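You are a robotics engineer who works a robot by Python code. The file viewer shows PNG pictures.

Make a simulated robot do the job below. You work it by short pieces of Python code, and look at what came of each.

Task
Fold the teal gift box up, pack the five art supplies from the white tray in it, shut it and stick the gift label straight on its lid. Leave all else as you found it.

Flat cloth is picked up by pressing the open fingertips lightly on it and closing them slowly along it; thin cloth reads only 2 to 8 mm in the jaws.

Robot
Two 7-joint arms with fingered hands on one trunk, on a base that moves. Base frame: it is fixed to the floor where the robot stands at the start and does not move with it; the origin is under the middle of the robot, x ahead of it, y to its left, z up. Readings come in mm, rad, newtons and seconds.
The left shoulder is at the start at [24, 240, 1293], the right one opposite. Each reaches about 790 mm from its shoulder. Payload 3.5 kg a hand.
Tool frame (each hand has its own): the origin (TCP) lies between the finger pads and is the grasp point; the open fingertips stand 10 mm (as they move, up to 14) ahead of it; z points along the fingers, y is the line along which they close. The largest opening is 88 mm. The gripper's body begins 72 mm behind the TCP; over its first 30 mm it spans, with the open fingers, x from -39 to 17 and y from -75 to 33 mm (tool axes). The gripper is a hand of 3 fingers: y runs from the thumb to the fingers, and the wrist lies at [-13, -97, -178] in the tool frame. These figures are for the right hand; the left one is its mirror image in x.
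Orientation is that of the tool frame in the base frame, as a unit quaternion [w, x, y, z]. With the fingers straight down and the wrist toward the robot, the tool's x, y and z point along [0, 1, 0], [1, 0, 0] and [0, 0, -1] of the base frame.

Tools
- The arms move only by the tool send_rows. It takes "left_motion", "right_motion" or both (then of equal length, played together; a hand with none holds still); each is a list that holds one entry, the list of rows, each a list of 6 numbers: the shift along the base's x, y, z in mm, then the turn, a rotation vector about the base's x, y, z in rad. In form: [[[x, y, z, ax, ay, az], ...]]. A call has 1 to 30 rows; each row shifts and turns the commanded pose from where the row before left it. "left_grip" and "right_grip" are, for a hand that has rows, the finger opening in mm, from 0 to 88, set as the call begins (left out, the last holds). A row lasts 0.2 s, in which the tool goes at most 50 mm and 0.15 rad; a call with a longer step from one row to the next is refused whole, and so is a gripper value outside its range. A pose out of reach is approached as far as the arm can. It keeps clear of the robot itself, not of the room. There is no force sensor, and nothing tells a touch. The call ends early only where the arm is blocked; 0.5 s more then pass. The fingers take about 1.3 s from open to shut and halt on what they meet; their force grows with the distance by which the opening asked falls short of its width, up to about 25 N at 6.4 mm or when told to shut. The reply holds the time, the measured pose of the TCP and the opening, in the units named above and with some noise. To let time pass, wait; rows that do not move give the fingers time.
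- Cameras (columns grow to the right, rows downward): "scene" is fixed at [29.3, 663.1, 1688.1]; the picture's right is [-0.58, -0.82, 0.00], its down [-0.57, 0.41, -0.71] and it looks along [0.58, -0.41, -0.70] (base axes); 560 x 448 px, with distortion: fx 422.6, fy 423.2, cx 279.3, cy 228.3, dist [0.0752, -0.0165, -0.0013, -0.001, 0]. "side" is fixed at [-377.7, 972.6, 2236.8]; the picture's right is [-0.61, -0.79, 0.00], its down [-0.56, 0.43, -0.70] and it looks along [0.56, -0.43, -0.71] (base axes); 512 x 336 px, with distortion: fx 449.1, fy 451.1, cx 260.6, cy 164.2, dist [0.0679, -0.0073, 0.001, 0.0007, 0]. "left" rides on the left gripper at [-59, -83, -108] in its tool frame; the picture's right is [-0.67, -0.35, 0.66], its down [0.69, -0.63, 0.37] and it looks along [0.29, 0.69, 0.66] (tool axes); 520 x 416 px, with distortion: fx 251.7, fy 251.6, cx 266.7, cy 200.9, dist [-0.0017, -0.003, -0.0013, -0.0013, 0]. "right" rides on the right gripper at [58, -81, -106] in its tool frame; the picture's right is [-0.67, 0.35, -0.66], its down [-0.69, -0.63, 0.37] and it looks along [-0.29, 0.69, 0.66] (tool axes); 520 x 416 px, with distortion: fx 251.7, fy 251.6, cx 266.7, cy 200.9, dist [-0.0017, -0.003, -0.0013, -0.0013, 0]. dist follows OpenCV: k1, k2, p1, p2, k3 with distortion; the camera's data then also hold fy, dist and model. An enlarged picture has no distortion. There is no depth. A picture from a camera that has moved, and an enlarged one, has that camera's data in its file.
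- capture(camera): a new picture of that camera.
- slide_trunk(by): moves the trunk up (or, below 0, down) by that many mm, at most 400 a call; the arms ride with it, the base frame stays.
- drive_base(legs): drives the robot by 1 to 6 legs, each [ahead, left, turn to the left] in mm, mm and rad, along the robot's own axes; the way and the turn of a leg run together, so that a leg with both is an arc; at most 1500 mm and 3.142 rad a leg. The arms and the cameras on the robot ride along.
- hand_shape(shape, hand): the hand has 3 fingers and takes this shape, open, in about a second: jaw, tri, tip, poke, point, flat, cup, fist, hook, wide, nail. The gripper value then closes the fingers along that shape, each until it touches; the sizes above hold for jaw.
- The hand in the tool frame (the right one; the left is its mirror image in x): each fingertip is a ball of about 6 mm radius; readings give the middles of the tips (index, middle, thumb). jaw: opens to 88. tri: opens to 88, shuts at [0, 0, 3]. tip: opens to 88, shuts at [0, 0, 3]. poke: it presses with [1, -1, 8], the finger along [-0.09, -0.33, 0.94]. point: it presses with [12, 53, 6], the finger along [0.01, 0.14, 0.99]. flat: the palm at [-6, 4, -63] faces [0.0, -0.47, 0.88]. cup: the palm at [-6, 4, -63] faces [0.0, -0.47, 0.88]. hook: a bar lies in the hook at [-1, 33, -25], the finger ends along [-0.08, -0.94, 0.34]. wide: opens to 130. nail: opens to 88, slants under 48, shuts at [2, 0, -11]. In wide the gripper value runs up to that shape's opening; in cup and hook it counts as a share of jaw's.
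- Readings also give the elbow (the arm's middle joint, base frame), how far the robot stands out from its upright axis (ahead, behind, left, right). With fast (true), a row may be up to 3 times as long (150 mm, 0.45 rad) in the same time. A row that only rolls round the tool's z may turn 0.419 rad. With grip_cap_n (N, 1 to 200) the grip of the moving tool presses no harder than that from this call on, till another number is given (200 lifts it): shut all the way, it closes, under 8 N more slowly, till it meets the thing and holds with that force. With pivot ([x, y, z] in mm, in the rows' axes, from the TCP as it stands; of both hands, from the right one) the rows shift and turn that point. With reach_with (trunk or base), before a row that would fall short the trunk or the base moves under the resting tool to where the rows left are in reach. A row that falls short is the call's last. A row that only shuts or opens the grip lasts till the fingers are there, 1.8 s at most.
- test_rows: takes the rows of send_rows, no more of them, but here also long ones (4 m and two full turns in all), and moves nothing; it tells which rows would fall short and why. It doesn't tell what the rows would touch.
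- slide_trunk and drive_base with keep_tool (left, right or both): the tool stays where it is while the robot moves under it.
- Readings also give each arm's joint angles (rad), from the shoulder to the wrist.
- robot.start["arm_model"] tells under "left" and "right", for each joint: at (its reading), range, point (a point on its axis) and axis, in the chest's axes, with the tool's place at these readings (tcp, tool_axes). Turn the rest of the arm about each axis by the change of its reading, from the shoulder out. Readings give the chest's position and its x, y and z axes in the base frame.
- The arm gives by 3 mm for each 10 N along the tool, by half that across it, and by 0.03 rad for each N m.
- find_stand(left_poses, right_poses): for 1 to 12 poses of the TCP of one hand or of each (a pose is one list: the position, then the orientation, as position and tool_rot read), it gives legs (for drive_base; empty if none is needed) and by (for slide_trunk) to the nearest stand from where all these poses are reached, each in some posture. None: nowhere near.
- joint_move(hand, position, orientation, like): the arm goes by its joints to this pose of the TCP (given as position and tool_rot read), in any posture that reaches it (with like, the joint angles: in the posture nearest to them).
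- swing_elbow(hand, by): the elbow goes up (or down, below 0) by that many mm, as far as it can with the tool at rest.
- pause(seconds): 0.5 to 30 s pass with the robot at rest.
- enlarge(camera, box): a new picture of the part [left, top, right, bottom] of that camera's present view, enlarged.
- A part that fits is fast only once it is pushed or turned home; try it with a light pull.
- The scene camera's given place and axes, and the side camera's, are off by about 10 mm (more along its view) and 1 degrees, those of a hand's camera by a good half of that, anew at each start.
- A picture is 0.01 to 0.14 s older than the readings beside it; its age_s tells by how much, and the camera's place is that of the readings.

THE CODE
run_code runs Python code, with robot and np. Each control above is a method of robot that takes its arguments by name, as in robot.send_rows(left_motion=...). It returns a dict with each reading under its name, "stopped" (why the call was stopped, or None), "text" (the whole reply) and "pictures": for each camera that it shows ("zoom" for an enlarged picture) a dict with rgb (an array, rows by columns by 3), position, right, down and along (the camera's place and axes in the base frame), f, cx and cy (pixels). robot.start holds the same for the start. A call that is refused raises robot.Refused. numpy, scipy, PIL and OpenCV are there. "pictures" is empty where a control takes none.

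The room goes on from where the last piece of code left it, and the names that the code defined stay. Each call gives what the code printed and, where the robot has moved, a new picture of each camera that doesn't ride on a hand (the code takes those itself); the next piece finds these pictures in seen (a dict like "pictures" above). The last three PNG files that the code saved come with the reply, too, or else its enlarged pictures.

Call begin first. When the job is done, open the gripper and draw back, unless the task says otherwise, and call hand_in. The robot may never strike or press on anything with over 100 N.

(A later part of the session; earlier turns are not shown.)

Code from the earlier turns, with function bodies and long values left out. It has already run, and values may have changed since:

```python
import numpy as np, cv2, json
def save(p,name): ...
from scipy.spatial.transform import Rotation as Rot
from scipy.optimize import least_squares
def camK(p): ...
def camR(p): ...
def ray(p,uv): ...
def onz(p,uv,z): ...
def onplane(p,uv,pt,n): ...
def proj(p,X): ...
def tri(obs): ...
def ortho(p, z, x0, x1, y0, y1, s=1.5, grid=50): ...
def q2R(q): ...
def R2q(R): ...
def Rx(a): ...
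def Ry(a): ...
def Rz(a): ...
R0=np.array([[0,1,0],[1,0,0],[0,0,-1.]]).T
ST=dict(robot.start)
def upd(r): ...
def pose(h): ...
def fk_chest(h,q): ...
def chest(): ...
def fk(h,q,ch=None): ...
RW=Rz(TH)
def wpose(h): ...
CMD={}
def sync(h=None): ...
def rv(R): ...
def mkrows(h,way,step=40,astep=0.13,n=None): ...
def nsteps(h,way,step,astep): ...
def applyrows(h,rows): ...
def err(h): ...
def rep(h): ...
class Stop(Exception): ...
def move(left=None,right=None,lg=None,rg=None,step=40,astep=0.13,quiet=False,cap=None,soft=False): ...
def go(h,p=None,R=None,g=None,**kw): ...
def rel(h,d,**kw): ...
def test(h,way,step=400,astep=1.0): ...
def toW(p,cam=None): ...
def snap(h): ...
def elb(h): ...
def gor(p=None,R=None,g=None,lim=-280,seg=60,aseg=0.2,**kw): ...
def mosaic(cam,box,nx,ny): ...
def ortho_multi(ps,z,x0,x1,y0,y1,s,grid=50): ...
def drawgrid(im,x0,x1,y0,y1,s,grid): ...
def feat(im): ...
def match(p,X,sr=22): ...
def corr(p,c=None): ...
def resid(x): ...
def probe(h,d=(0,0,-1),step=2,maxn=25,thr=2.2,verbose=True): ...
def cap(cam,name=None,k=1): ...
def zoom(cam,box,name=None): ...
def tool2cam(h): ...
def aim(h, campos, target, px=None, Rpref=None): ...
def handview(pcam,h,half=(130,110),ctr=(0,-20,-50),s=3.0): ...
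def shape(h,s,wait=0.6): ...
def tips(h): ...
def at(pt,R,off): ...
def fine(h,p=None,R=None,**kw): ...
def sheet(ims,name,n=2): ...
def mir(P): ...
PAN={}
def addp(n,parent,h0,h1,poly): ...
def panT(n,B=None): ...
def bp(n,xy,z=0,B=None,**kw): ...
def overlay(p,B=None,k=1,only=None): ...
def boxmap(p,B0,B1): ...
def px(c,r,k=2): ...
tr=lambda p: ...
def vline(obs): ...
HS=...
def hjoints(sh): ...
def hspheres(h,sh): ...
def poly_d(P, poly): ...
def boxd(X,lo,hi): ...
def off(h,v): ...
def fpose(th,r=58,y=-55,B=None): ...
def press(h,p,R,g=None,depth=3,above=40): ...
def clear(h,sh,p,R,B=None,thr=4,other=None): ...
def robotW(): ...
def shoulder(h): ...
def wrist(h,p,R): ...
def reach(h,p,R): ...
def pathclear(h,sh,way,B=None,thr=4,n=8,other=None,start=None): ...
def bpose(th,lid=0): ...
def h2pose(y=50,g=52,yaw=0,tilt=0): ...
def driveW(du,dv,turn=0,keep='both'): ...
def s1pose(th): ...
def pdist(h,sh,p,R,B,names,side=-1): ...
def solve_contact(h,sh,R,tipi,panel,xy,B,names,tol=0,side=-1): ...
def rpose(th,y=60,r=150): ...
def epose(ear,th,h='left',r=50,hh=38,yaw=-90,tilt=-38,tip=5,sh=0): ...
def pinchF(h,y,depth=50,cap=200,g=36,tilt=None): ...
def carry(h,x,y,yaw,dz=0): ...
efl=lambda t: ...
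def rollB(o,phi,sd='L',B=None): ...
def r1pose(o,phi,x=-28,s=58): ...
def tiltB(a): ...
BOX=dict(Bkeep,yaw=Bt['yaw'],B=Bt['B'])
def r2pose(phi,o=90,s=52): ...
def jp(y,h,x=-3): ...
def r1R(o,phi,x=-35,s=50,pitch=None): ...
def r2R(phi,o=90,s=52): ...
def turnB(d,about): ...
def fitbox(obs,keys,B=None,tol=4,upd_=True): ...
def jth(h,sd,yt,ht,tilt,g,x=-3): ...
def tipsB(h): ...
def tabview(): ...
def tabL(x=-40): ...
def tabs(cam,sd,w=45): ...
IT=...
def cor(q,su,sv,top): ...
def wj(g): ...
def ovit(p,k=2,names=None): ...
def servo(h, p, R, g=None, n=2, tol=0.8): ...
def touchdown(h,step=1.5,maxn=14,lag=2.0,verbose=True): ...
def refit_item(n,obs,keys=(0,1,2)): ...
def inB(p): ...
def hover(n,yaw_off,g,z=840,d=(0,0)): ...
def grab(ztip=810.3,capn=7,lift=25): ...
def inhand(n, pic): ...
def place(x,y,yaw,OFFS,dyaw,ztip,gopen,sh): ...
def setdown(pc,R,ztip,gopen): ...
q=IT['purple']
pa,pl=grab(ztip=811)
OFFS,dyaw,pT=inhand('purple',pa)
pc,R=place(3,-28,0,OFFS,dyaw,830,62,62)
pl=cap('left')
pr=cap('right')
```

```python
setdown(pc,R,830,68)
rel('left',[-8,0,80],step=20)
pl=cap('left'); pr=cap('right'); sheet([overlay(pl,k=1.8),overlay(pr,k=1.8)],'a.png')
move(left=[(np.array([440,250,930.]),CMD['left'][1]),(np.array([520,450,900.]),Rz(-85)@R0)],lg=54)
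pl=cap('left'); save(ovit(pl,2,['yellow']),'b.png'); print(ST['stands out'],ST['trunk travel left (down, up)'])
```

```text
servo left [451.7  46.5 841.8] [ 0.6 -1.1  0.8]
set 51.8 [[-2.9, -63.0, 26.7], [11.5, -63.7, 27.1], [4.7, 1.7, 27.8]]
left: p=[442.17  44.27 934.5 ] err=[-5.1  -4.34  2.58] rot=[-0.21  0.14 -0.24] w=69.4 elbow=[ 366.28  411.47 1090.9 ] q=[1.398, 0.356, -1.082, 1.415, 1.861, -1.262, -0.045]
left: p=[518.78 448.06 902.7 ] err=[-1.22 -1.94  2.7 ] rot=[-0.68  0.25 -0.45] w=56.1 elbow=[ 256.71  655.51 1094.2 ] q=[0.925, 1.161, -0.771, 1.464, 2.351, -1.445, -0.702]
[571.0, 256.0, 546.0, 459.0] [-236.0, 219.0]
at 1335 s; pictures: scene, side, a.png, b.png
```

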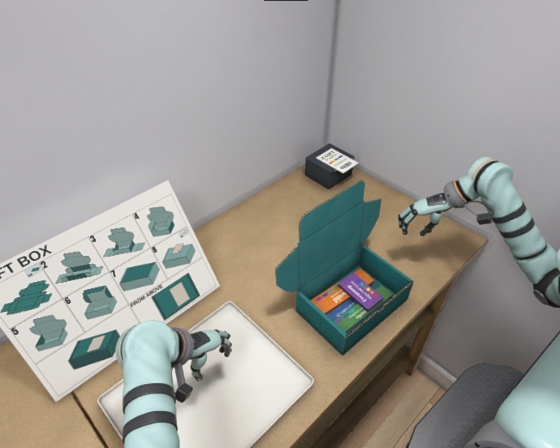

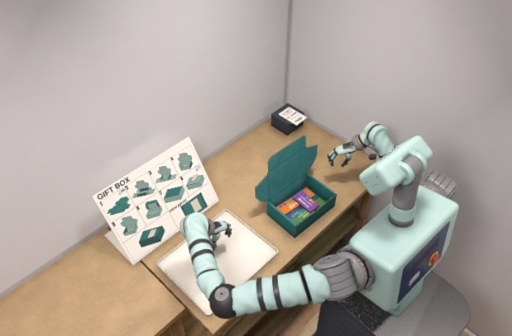

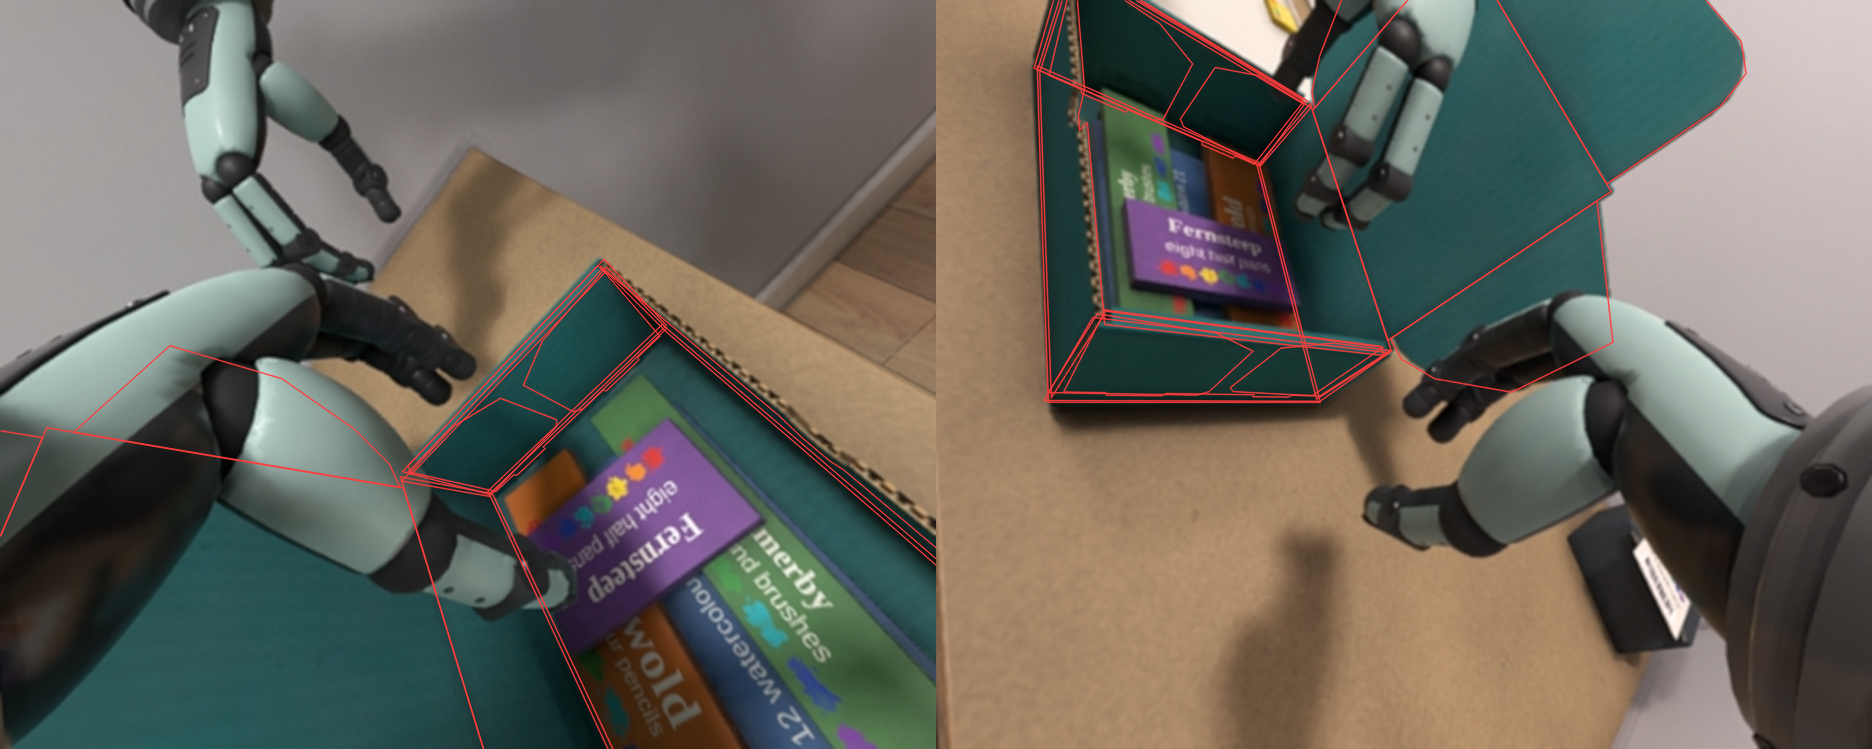

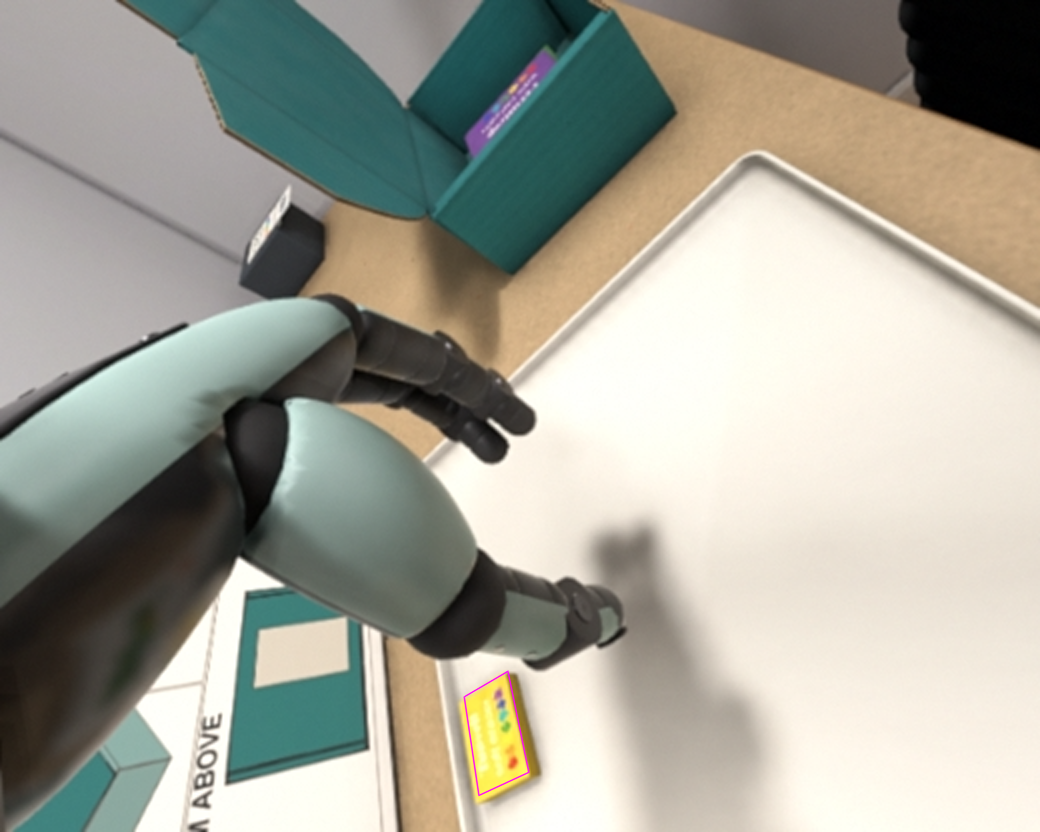

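```python
gor([480,-160,930],Rz(35)@Ry(-8)@R0)
r=upd(robot.slide_trunk(by=-80,keep_tool='both')); upd(robot.pause(seconds=0.5)); sync()
driveW(30,0); rep('left'); rep('right'); print(shoulder('left'),shoulder('right'))
y=IT['yellow']; print(reach('left',[y[0],y[1],813],Rz(y[2]-90)@R0),test('left',[(np.array([y[0],y[1],850.]),Rz(y[2]-90)@R0),(np.array([y[0],y[1],812.]),Rz(y[2]-90)@R0)])[:400])
```

```text
right: p=[ 479.87 -161.96  930.3 ] err=[-0.13 -1.96  0.3 ] rot=[ 0.16  0.07 -0.02] w=29.4 elbow=[ 157.82 -206.63  926.7 ] q=[0.475, 0.538, 0.335, 1.831, 1.639, -1.99, 0.147]
robot (np.float64(20.3), np.float64(194.5), np.float64(-3.1)) [540.0, 257.0, 577.0, 531.0]
left: p=[518.72 447.67 903.2 ] err=[0. 0. 0.] rot=[0. 0. 0.] w=56.1 elbow=[ 272.31  691.41 1070.2 ] q=[0.997, 1.473, -0.668, 1.812, 2.494, -1.421, -0.538]
right: p=[ 480.02 -160.37  932.1 ] err=[0. 0. 0.] rot=[0. 0. 0.] w=29.4 elbow=[ 192.5 -274.7  887. ] q=[0.506, 0.841, 0.405, 2.084, 1.974, -2.054, 0.496]
[ 132.49  424.42 1069.74] [  98.42  -51.76 1065.52]
550 every row is in reach
left fingertips at the last pose, as now bent (base frame): [[560.0, 525.0, 808.0], [574.0, 527.0, 809.0], [557.0, 592.0, 809.0]]
at 1341 s; pictures: scene, side
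```

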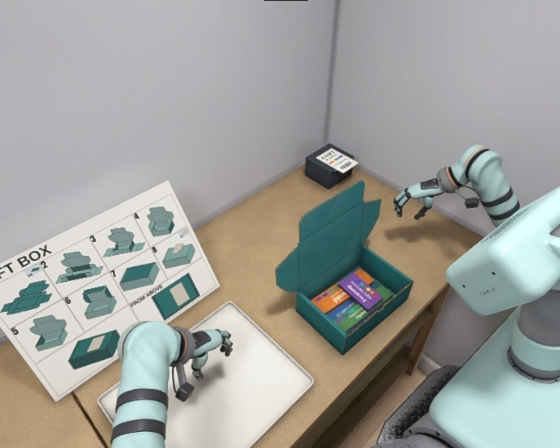

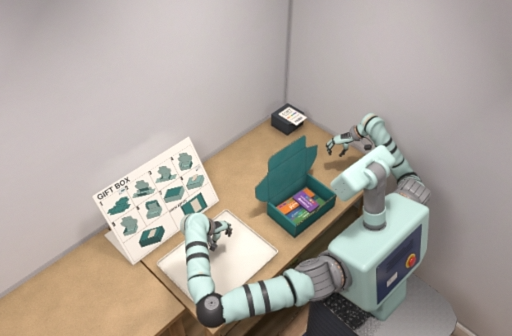

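```python
IT['yellow'][5]=812.5
go('left',[y[0]-4,y[1]+3,865],Rz(y[2]-90)@R0,step=20,quiet=True)
Rg=hover('yellow',-90,56,z=838,d=(-4,3)); pl=cap('left'); save(ovit(pl,2,['yellow']),'a.png'); rep('left')
```

```text
servo left [637.6 468.5 837.3] [-0.   0.6 -0.7]
left: p=[637.64 468.52 837.3 ] err=[ 0.22 -0.99 -1.1 ] rot=[-0.01 -0.11  0.23] w=57.6 elbow=[ 368.61  607.72 1014.  ] q=[1.216, 1.033, -0.77, 1.037, 2.485, -1.777, -0.834]
at 1346 s; pictures: scene, side, a.png
```

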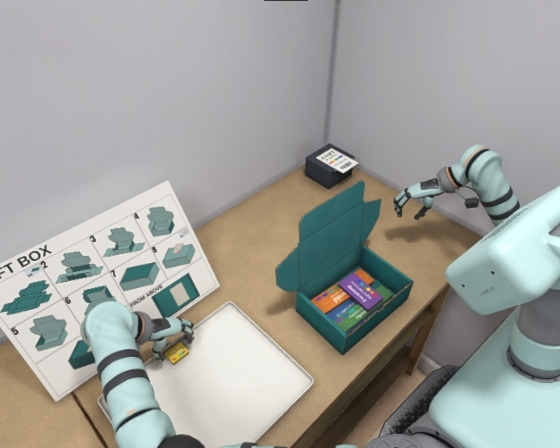

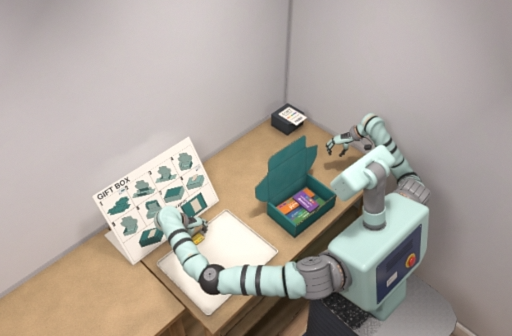

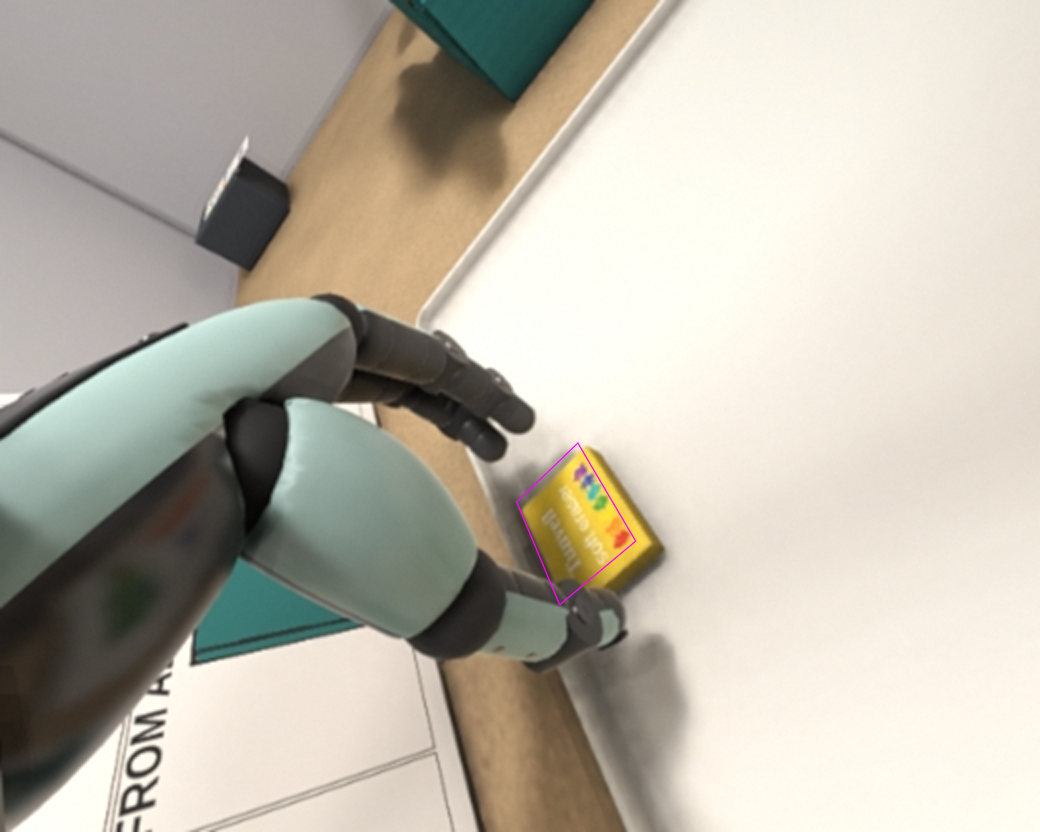

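```python
refit_item('yellow',[(pl,-1,-1,1,px(586,447)),(pl,-1,1,1,px(649,547)),(pl,1,-1,1,px(520,509))],keys=(0,1,2))
Rg=hover('yellow',-90,56,z=833,d=(-3,0))
pa,pl=grab(ztip=811)
```

```text
yellow [640.  469.2  -1.3  32.1  40.8 812.5 802.6] res [-0.5  0.3 -0.5 -0.1  1.5 -0. ]
servo left [635.4 468.  835. ] [-1.5 -1.2  2. ]
down [[630.7, 434.5, 810.4], [644.8, 434.8, 811.9], [637.2, 501.8, 812.2]]
shut 36.3 [[631.0, 445.3, 812.1], [644.9, 444.8, 811.1], [637.2, 496.3, 812.2]]
up 36.3 [[629.3, 445.8, 837.3], [643.1, 445.2, 836.3], [635.5, 496.8, 837.3]]
at 1357 s; pictures: scene, side, a.png
```

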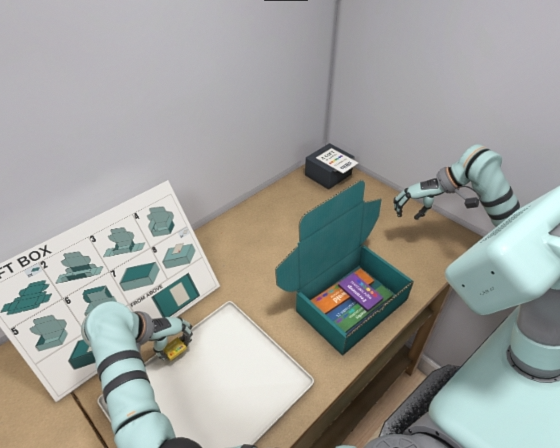

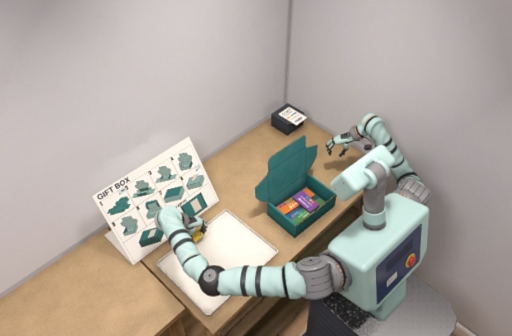

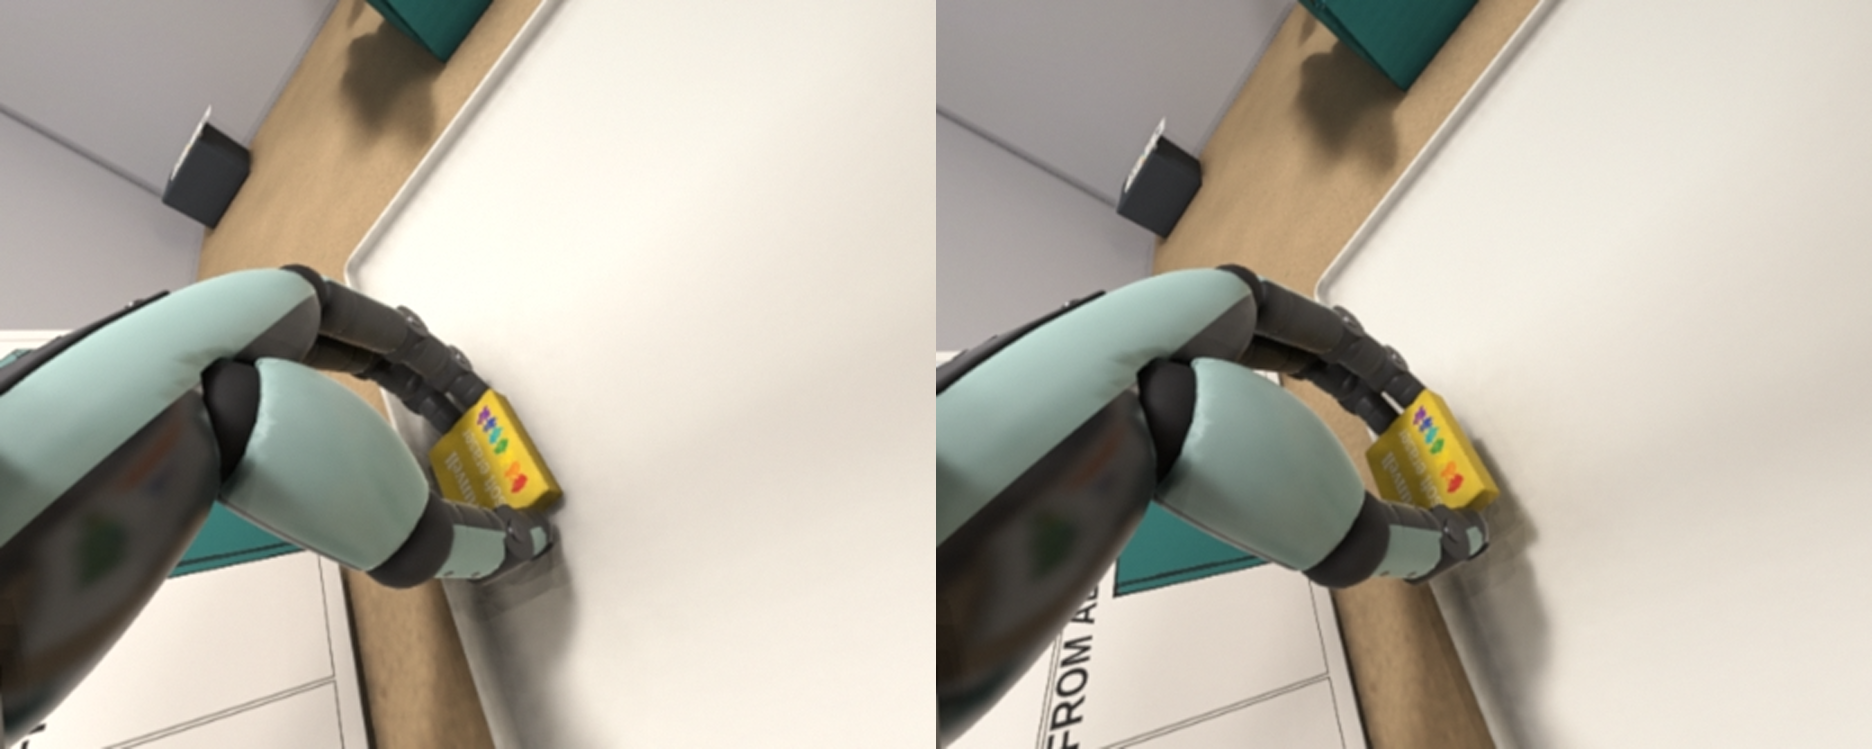

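```python
OFFS=np.array([3,-2,0.]); dyaw=90
rel('left',[-30,0,60],step=12,quiet=True); go('left',[490,370,920],step=20,quiet=True)
pc,R=place(-28,46,0,OFFS,dyaw,830,48,48)
setdown(pc,R,830.5,48)
rel('left',[0,0,85],step=20)
pl=cap('left'); save(overlay(pl,k=2),'a.png')
```

```text
clear {}
servo left [421.4 129.  893.8] [-0.8  1.1  0.8]
36.8
servo left [422.  126.4 841. ] [-0.2 -1.4 -0.5]
set 36.9 [[-36.0, 22.3, 27.7], [-22.2, 22.4, 27.3], [-33.0, 72.2, 29.0]]
left: p=[420.2 124.8 937.6] err=[-2.18 -3.26 -1.37] rot=[0.01 0.11 0.16] w=47.2 elbow=[ 427.6   503.31 1064.8 ] q=[1.576, 0.747, -1.025, 2.021, 1.941, -1.321, 0.374]
at 1378 s; pictures: scene, side, a.png
```

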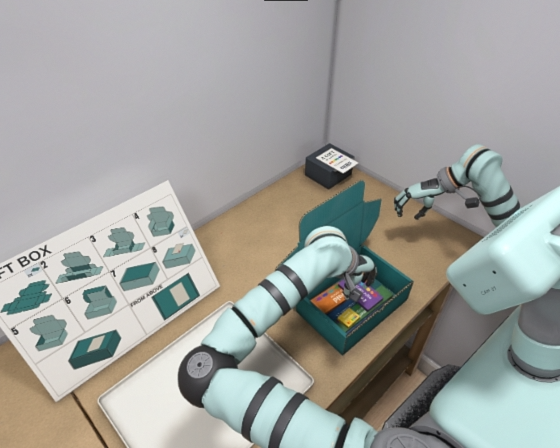

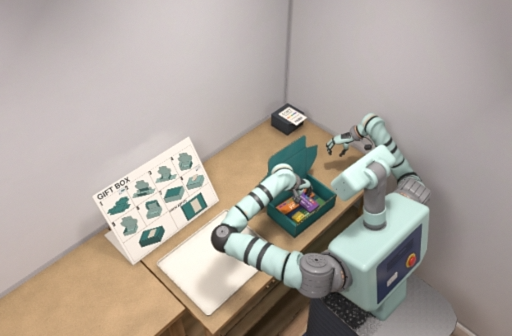

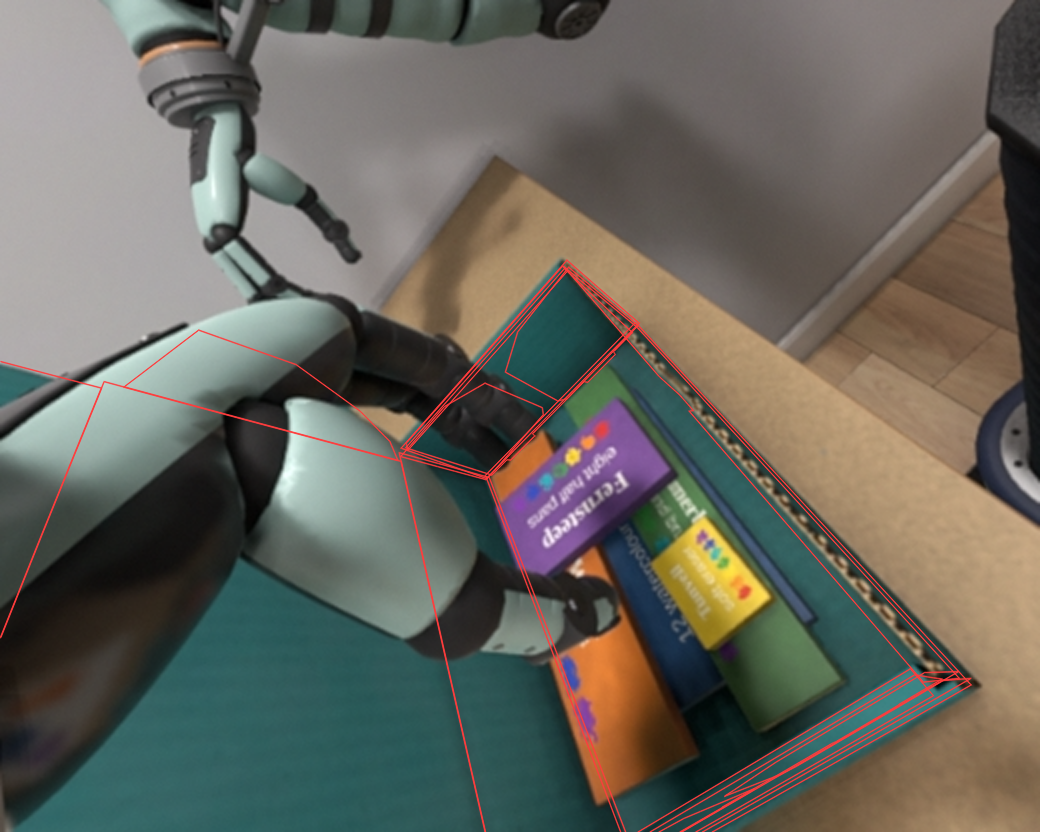

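```python
def fpose(h,d,B=None,beta=0,r=46,sf=258,roll=0,up=0):
    # pinch pose on the lid's side flap; beta: hand ahead of the flap (about the hinge), roll: about the closing axis (wrist away from the hinge >0)
    sy=1 if h=='left' else -1; n='dL' if h=='left' else 'dR'
    B=dict(BOX if B is None else B,**{n:d}); T=panT(n,B); es,er,en=T[:3,0],T[:3,1]*sy,T[:3,2]
    zt=-es*np.cos(np.radians(roll))-er*np.sin(np.radians(roll)); yt=en; R=np.c_[np.cross(yt,zt),yt,zt]
    R=Rot.from_rotvec(es*sy*np.radians(beta)).as_matrix()@R
    p=bp(n,(sf,sy*(104.7+r)),-1.5,B=B)-R[:,2]*(3+up)
    return p,R,B
for h in('left','right'):
    for d,be,lid,roll in((0,15,0,0),(45,8,0,0),(93,0,0,0),(93,0,25,-12),(93,0,55,-35)):
        p,R,B=fpose(h,d,dict(BOX,lid=lid),be,roll=roll)
        print(h,d,lid,p.round(0),np.degrees(rv(R@R0.T)).round(0),reach(h,p,R),clear(h,6,p,R,B,thr=6))
WL=[(np.array([420,250,990.]),Rz(-100)@R0),(np.array([480,280,1045.]),Rz(-140)@R0),fpose('left',0,beta=15,up=50)[:2]]
WR=[(np.array([460,-150,1000.]),Rz(80)@R0),(np.array([480,-130,1045.]),Rz(125)@R0),fpose('right',0,beta=15,up=50)[:2]]
for h,W in(('left',WL),('right',WR)):
    print(h,pathclear(h,30,W,thr=12)); print(test(h,W+[fpose(h,0,beta=15)[:2],fpose(h,45,beta=8)[:2],fpose(h,93)[:2],fpose(h,93,dict(BOX,lid=55),roll=-35)[:2]])[:500])
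```

```text
left 0 0 [551. 226. 985.] [  -6.    1. -169.] 560 {'ix2-dL': 4.9, 'thTip-dL': -1.6, 'ixTip-dL': 0.1, 'mdTip-dL': -2.9}
left 45 0 [517. 215. 988.] [  -5.    3. -131.] 492 {'ix2-dL': 4.6, 'thTip-dL': -1.5, 'ixTip-dL': -0.3, 'mdTip-dL': -1.6}
left 93 0 [501. 181. 989.] [ -3.   4. -91.] 424 {'ix2-dL': 4.0, 'thTip-dL': -1.5, 'ixTip-dL': -0.9, 'mdTip-dL': -0.3}
left 93 25 [458. 184. 962.] [  6.  -8. -91.] 340 {'palm-T': 1.6, 'ix2-dL': 4.0, 'thTip-dL': -1.5, 'ixTip-dL': -0.9, 'mdTip-dL': -0.3}
left 93 55 [427. 186. 911.] [ 10. -14. -91.] 286 {'palm-lid': 0.9, 'md1-lid': -5.4, 'palm-T': -8.5, 'ix1-T': -0.1, 'md1-T': -7.5, 'ix2-dL': 4.0, 'thTip-dL': -1.5, 'ixTip-dL': -0.9, 'mdTip-dL': -0.3}
right 0 0 [530. -75. 985.] [  6.   1. 161.] 547 {'ix2-dR': 4.9, 'thTip-dR': -1.6, 'ixTip-dR': 0.1, 'mdTip-dR': -2.9}
right 45 0 [498. -59. 988.] [  5.   2. 123.] 491 {'ix2-dR': 4.6, 'thTip-dR': -1.5, 'ixTip-dR': -0.3, 'mdTip-dR': -1.6}
right 93 0 [487. -23. 989.] [ 3.  3. 83.] 419 {'ix2-dR': 4.0, 'thTip-dR': -1.5, 'ixTip-dR': -0.9, 'mdTip-dR': -0.3}
right 93 25 [444. -20. 962.] [-6. -7. 83.] 332 {'palm-T': 1.6, 'ix2-dR': 4.0, 'thTip-dR': -1.5, 'ixTip-dR': -0.9, 'mdTip-dR': -0.3}
right 93 55 [413. -18. 911.] [-11. -13.  83.] 275 {'palm-lid': 0.9, 'md1-lid': -5.4, 'palm-T': -8.5, 'ix1-T': -0.1, 'md1-T': -7.5, 'ix2-dR': 4.0, 'thTip-dR': -1.5, 'ixTip-dR': -0.9, 'mdTip-dR': -0.3}
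left {}
left hand would fall short: row 2, 3, 4, 5 (row 2: joint 5 at its end (1 is at the shoulder); short by 24.0 mm and 0.192 rad; another posture of the arm reaches the last pose; with reach_with the robot looks for a place from which the rows are in reach)
left fingertips at the last pose, as now bent (base frame): [[392.0, 220.0, 906.0], [406.0, 222.0, 910.0], [390.0, 280.0, 905.0]]
right {}
right hand would fall short: row 2, 3, 4, 5, 6 (row 2: joint 5 at its end (1 is at the shoulder); short by 40.0 mm and 0.593 rad; another posture of the arm reaches the last pose; with reach_with the robot looks for a place from which the rows are in reach)
right fingertips at the last pose, as now bent (base frame): [[407.0, 66.0, 905.0], [420.0, 67.0, 910.0], [414.0, 23.0, 906.0]]
at 1378 s; pictures: scene, side
```

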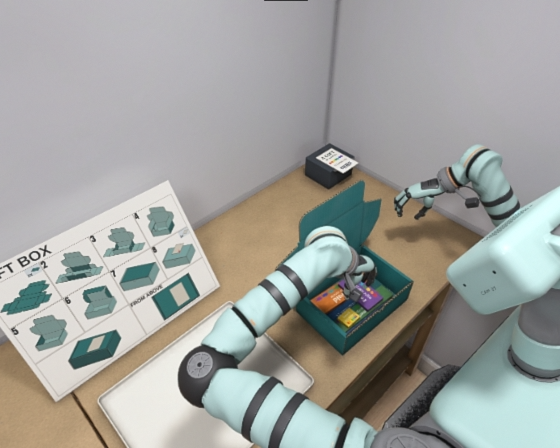

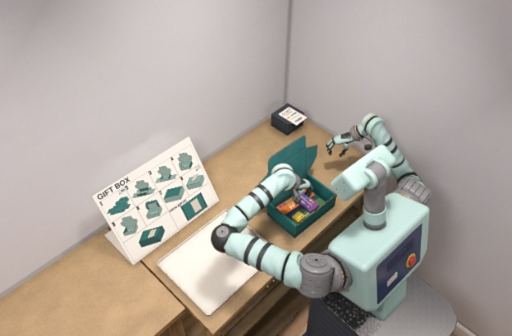

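```python
import inspect
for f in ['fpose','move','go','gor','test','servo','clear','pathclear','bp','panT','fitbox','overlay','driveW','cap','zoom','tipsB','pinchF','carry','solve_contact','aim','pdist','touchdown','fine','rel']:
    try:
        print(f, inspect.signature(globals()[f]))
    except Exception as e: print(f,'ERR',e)
print(BOX)
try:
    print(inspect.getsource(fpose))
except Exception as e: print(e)
```

```text
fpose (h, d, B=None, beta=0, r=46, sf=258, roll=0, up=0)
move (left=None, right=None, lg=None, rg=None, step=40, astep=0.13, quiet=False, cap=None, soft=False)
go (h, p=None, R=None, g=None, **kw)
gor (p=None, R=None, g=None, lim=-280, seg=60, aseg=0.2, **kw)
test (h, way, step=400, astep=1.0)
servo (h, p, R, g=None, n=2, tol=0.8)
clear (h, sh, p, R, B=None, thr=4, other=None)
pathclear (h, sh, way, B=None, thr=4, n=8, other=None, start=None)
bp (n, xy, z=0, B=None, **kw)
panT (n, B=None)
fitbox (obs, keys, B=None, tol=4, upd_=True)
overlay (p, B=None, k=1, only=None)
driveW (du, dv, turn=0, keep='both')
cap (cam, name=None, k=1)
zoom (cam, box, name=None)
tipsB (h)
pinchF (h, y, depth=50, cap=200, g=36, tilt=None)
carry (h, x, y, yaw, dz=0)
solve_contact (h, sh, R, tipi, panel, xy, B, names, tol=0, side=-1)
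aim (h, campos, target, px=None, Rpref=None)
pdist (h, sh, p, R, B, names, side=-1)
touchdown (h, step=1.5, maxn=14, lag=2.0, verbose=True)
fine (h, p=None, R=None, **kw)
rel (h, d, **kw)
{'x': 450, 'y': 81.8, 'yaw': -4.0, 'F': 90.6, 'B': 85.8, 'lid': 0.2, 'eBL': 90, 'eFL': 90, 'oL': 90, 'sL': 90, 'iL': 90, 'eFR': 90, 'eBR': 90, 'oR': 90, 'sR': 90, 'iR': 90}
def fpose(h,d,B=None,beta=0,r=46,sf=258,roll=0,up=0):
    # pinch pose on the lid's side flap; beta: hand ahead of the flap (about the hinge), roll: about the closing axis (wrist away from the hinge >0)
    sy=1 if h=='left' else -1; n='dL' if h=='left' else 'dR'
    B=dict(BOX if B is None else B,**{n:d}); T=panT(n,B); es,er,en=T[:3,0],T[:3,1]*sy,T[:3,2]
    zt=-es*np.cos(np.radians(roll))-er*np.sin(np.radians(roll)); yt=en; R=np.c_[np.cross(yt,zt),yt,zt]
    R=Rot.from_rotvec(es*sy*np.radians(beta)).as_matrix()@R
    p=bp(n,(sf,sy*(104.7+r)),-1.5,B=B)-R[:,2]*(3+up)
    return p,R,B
at 1378 s; pictures: none, as the robot has not moved
```

```python
p1=cap('scene','s1',2); p2=cap('side','s2',2)
z=zoom('scene',[200,100,440,330],'s3')
rep()
```

```text
Traceback (most recent call last):
  File "code191", line 2, in <module>
    p1=cap('scene','s1',2); p2=cap('side','s2',2)
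  File "code18", line 6, in cap
    if name: save(cv2.resize(p['rgb'],None,fx=k,fy=k,interpolation=cv2.INTER_CUBIC),name)
             ~~~~^^^^^^^^^^^^^^^^^^^^^^^^^^^^^^^^^^^^^^^^^^^^^^^^^^^^^^^^^^^^^^^^^^^^^^^^
  File "code1", line 6, in save
    Image.fromarray(p['rgb'] if isinstance(p,dict) else p).save(name)
    ~~~~~~~~~~~~~~~~~~~~~~~~~~~~~~~~~~~~~~~~~~~~~~~~~~~~~~~~~~~^^^^^^
ValueError: unknown file extension:
at 1378 s; pictures: none, as the robot has not moved
```

```python
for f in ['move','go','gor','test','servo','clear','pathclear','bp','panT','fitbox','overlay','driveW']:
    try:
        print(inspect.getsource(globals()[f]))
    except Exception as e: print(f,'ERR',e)
p1=cap('scene','s1.png',2); p2=cap('side','s2.png',2)
rep()
```

```text
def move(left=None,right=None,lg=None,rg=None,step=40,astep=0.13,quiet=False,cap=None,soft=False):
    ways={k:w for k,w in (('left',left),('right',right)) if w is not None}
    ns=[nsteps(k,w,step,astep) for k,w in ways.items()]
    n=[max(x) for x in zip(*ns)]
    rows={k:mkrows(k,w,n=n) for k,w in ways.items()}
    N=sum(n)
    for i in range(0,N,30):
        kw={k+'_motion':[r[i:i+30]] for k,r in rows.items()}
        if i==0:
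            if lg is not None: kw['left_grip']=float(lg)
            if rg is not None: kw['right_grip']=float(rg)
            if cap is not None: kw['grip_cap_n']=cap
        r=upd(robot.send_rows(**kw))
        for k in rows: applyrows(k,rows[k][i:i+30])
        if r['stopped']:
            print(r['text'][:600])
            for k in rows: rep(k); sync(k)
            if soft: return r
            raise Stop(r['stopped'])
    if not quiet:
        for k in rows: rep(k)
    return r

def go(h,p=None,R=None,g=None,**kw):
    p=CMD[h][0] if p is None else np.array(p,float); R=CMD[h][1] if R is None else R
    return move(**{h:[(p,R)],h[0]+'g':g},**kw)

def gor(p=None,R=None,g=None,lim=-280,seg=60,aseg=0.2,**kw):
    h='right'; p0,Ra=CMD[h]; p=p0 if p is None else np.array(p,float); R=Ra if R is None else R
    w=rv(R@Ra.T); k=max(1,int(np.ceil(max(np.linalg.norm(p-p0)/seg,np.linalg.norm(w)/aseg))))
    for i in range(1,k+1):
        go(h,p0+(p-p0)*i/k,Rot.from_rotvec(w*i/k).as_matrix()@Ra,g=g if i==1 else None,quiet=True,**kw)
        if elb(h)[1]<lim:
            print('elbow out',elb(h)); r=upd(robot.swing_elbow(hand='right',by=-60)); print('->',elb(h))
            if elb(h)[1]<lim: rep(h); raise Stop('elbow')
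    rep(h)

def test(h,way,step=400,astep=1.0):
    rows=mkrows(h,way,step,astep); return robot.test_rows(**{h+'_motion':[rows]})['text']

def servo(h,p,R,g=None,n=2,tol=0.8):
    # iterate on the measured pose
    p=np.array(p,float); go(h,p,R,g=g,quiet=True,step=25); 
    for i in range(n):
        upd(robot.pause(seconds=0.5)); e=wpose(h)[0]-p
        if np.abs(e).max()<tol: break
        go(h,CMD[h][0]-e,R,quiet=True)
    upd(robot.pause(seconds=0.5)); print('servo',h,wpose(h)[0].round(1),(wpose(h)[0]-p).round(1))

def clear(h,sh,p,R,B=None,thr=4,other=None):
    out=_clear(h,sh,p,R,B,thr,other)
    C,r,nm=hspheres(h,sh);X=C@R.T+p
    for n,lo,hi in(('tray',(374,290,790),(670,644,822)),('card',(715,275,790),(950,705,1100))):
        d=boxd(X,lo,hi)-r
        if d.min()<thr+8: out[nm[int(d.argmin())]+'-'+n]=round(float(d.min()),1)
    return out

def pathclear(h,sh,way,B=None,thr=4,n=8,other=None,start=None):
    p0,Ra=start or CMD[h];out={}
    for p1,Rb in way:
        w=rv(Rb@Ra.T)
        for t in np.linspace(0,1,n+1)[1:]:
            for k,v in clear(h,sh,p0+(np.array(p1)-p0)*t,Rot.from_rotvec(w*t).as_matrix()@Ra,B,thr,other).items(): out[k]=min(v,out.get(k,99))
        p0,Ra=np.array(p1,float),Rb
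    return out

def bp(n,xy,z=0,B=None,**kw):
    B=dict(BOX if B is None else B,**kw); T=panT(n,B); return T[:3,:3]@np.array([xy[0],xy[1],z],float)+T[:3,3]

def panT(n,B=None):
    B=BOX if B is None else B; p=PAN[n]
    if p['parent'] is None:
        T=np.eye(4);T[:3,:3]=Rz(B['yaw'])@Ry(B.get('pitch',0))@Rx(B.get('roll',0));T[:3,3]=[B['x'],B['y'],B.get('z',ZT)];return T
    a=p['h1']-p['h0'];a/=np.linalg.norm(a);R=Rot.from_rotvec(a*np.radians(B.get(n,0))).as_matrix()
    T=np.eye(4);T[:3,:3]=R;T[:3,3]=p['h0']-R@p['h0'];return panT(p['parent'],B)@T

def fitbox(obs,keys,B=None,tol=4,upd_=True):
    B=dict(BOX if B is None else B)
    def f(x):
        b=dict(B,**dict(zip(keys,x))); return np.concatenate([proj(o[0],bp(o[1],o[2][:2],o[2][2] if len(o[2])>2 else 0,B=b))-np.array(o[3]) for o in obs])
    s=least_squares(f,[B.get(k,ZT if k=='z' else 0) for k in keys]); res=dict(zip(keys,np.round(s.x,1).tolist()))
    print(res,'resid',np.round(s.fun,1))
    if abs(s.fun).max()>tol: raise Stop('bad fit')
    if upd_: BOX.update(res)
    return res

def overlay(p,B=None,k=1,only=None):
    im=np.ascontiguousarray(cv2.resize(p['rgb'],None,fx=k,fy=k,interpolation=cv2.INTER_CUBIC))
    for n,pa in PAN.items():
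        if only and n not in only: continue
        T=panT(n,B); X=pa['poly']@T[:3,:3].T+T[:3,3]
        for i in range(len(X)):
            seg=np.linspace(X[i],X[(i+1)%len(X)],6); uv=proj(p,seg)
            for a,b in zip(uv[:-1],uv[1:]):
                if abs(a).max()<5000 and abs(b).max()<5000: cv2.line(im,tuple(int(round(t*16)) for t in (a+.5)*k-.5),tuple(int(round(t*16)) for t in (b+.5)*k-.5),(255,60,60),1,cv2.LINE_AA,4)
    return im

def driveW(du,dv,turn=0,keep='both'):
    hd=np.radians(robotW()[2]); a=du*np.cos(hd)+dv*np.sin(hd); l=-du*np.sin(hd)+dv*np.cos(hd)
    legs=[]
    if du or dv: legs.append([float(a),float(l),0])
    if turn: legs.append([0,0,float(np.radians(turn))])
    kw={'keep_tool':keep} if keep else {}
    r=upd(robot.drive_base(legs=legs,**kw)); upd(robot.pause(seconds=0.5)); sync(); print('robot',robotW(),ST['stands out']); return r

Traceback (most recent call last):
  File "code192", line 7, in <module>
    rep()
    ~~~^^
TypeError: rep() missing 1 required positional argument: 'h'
at 1378 s; pictures: s1.png, s2.png
```

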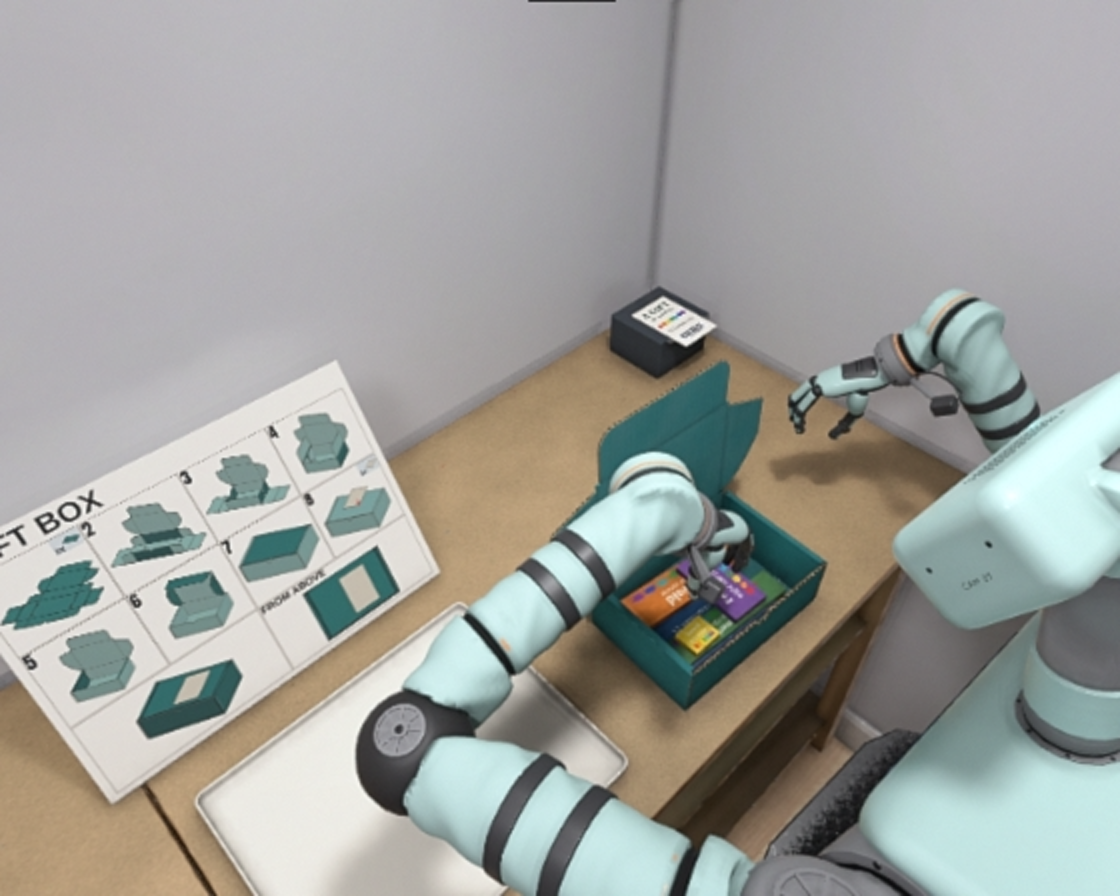

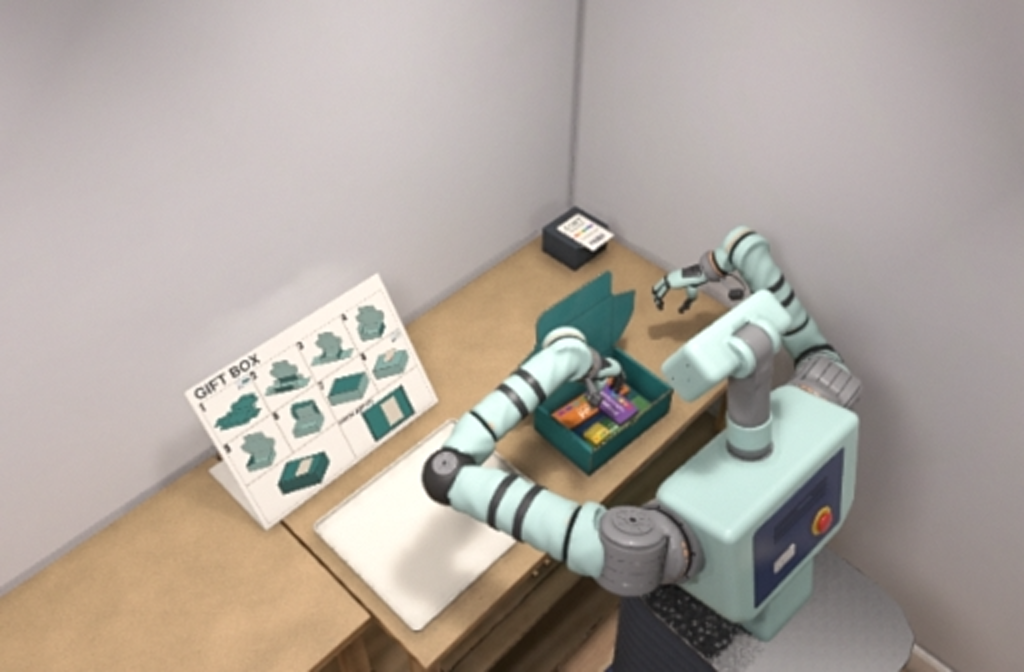

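```python
am=robot.start['arm_model']
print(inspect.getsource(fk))
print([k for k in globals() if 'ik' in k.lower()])
print(HS.keys()); print(hjoints(30))
```

```text
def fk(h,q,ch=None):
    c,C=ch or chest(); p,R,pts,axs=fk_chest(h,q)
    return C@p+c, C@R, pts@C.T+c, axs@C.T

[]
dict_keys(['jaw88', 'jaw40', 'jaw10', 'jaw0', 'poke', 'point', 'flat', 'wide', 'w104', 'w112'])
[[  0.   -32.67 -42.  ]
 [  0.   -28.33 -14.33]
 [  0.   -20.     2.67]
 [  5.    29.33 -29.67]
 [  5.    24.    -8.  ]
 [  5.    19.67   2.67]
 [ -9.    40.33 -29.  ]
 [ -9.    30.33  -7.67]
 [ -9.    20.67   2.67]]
at 1378 s; pictures: none, as the robot has not moved
```

```python
RNG=np.array(am['left']['range'])
def chW(dz=0,du=0,dv=0):
    c,C=chest(); return RW.T@c+[du,dv,dz], RW.T@C
def ik(h,p,R,q0,ch,wl=3.0,wq=1.0):
    def f(q):
        pp,RR,pts,_=fk(h,q,ch)
        mid=RNG.mean(1);half=(RNG[:,1]-RNG[:,0])/2
        return np.r_[(pp-p),200*rv(RR@R.T),wq*(q-q0),wl*np.maximum(abs(q-mid)-(half-0.5),0)]
    s=least_squares(f,np.clip(q0,RNG[:,0]+1e-3,RNG[:,1]-1e-3),bounds=(RNG[:,0],RNG[:,1]))
    return s.x,np.linalg.norm(s.fun[:6]),fk(h,s.x,ch)[2][3]
def ikpath(h,way,ch=None,q0=None,start=None,n=5,show=True):
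    ch=ch or chW(); q=np.array(ST[h+'_joint angles'] if q0 is None else q0,float)
    p0,Ra=start or fk(h,q,ch)[:2]; out=[]
    for p1,Rb in way:
        w=rv(Rb@Ra.T);me=0
        for t in np.linspace(0,1,n+1)[1:]:
            q,e,el=ik(h,p0+(np.array(p1)-p0)*t,Rot.from_rotvec(w*t).as_matrix()@Ra,q,ch); me=max(me,e)
        if show: print('  ',h,np.round(p1),'e%.1f'%me,q.round(2),'elb',el.round(0),'reach',round(np.linalg.norm(wrist(h,np.array(p1),Rb)-fk(h,q,ch)[2][1])))
        p0,Ra=np.array(p1,float),Rb; out.append((q,me))
    return out
def forkpose(h,d,B=None,gam=55,rt=56,sf=252,roll=10,lean=0,off_n=0):
    # thumb on the outer face at radius rt; gam: angle of the closing axis from the flap normal
    sy=1 if h=='left' else -1; n='dL' if h=='left' else 'dR'
    B=dict(BOX if B is None else B,**{n:d}); T=panT(n,B); es,er,en=T[:3,0],T[:3,1]*sy,T[:3,2]
    g=np.radians(gam); yt=en*np.cos(g)-er*np.sin(g); zt=-es; R=np.c_[np.cross(yt,zt),yt,zt]
    ax=np.cross(es,er); R=Rot.from_rotvec(ax*np.radians(roll)).as_matrix()@R
    return R,B,n,sy,en
def fork(h,d,g,B=None,gam=55,rt=56,sf=252,roll=10):
    R,B,n,sy,en=forkpose(h,d,B,gam,rt,sf,roll)
    p=at(bp(n,(sf,sy*(104.7+rt)),-1.5-8,B=B),R,off(h,hjoints(g)[2]))
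    C,r,nm=hspheres(h,g);T=panT(n,B)
    def gaps(p):
        Lc=(C@R.T+p-T[:3,3])@T[:3,:3]; ins=poly_d(Lc[:,:2],PAN[n]['poly'][:,:2])<=1
        th=np.array([x.startswith('th') for x in nm]); fi=np.array([x[:2] in('ix','md') for x in nm])
        a=np.where(ins&th,-(Lc[:,2]+3)-r,99); b=np.where(ins&fi,Lc[:,2]-r,99)
        i,j=a.argmin(),b.argmin()
        return a[i],b[j],(nm[i],Lc[i,0].round(),(abs(Lc[i,1])-104.7).round()),(nm[j],Lc[j,0].round(),(abs(Lc[j,1])-104.7).round())
    a,b,_,_=gaps(p); p=p+en*(a-b)/2
    return p,R,B,gaps(p)
for g in (20,26,32):
  for gam in (45,52,60):
    for roll in (0,15):
        p,R,B,G=fork('left',93,g,gam=gam,roll=roll)
        c=clear('left',g,p,R,B,thr=5)
        print(g,gam,roll,'gap %.1f'%(G[0]+G[1]),G[2],G[3],{k:v for k,v in c.items() if 'dL' not in k})
```

```text
20 45 0 gap -0.6 ('thTip', np.float64(252.0), np.float64(56.0)) ('mdTip', np.float64(252.0), np.float64(29.0)) {'md2-lid': 4.6, 'md1-lid': 3.6}
20 45 15 gap -0.6 ('thTip', np.float64(252.0), np.float64(56.0)) ('mdTip', np.float64(259.0), np.float64(30.0)) {}
20 52 0 gap -4.0 ('thTip', np.float64(252.0), np.float64(56.0)) ('mdTip', np.float64(252.0), np.float64(27.0)) {'md2-lid': 1.5, 'md1-lid': 0.5, 'md1-T': 4.4}
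20 52 15 gap -4.0 ('thTip', np.float64(252.0), np.float64(56.0)) ('mdTip', np.float64(259.0), np.float64(28.0)) {}
20 60 0 gap -8.1 ('thTip', np.float64(252.0), np.float64(56.0)) ('mdTip', np.float64(252.0), np.float64(26.0)) {'md2-lid': -1.1, 'md1-lid': -2.1, 'md1-T': 2.1}
20 60 15 gap -8.1 ('thTip', np.float64(252.0), np.float64(56.0)) ('mdTip', np.float64(260.0), np.float64(27.0)) {}
26 45 0 gap 4.2 ('thTip', np.float64(252.0), np.float64(56.0)) ('mdTip', np.float64(252.0), np.float64(24.0)) {'md2-lid': 0.4, 'md1-lid': -0.6, 'md1-T': 3.5}
26 45 15 gap 4.2 ('thTip', np.float64(252.0), np.float64(56.0)) ('mdTip', np.float64(260.0), np.float64(25.0)) {}
26 52 0 gap 0.2 ('thTip', np.float64(252.0), np.float64(56.0)) ('mdTip', np.float64(252.0), np.float64(22.0)) {'md2-lid': -3.1, 'md1-lid': -4.1, 'md1-T': 0.5}
26 52 15 gap 0.2 ('thTip', np.float64(252.0), np.float64(56.0)) ('mdTip', np.float64(261.0), np.float64(23.0)) {}
26 60 0 gap -4.7 ('thTip', np.float64(252.0), np.float64(56.0)) ('mdTip', np.float64(252.0), np.float64(20.0)) {'md2-lid': -6.2, 'md1-lid': -7.2, 'mdTip-lid': 3.6, 'md1-T': -2.1}
26 60 15 gap -4.7 ('thTip', np.float64(252.0), np.float64(56.0)) ('mdTip', np.float64(261.0), np.float64(21.0)) {'md2-lid': 3.7, 'md1-lid': 2.7, 'md2-T': 5.0, 'md1-T': 4.0}
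32 45 0 gap 9.0 ('thTip', np.float64(252.0), np.float64(56.0)) ('mdTip', np.float64(252.0), np.float64(19.0)) {'md2-lid': -3.7, 'md1-lid': -4.7, 'mdTip-lid': 4.0, 'md1-T': -0.1}
32 45 15 gap 9.0 ('thTip', np.float64(252.0), np.float64(56.0)) ('mdTip', np.float64(262.0), np.float64(21.0)) {}
32 52 0 gap 4.3 ('thTip', np.float64(252.0), np.float64(56.0)) ('mdTip', np.float64(252.0), np.float64(17.0)) {'md2-lid': -6.5, 'md1-lid': -7.5, 'mdTip-lid': 0.8, 'palm-T': 4.4, 'md1-T': -3.4}
32 52 15 gap 4.3 ('thTip', np.float64(252.0), np.float64(56.0)) ('mdTip', np.float64(262.0), np.float64(18.0)) {'md2-lid': 2.4, 'md1-lid': 1.4, 'md2-T': 3.3, 'md1-T': 2.3}
32 60 0 gap -1.3 ('thTip', np.float64(252.0), np.float64(56.0)) ('mdTip', np.float64(252.0), np.float64(14.0)) {'ix1-lid': 4.1, 'md2-lid': -6.5, 'md1-lid': -7.5, 'mdTip-lid': -2.1, 'palm-T': 3.2, 'md1-T': -5.7}
32 60 15 gap -1.3 ('thTip', np.float64(252.0), np.float64(56.0)) ('mdTip', np.float64(263.0), np.float64(16.0)) {'md2-lid': -1.0, 'md1-lid': -2.0, 'mdTip-lid': 2.4, 'md2-T': -0.2, 'md1-T': -1.2}
at 1378 s; pictures: none, as the robot has not moved
```

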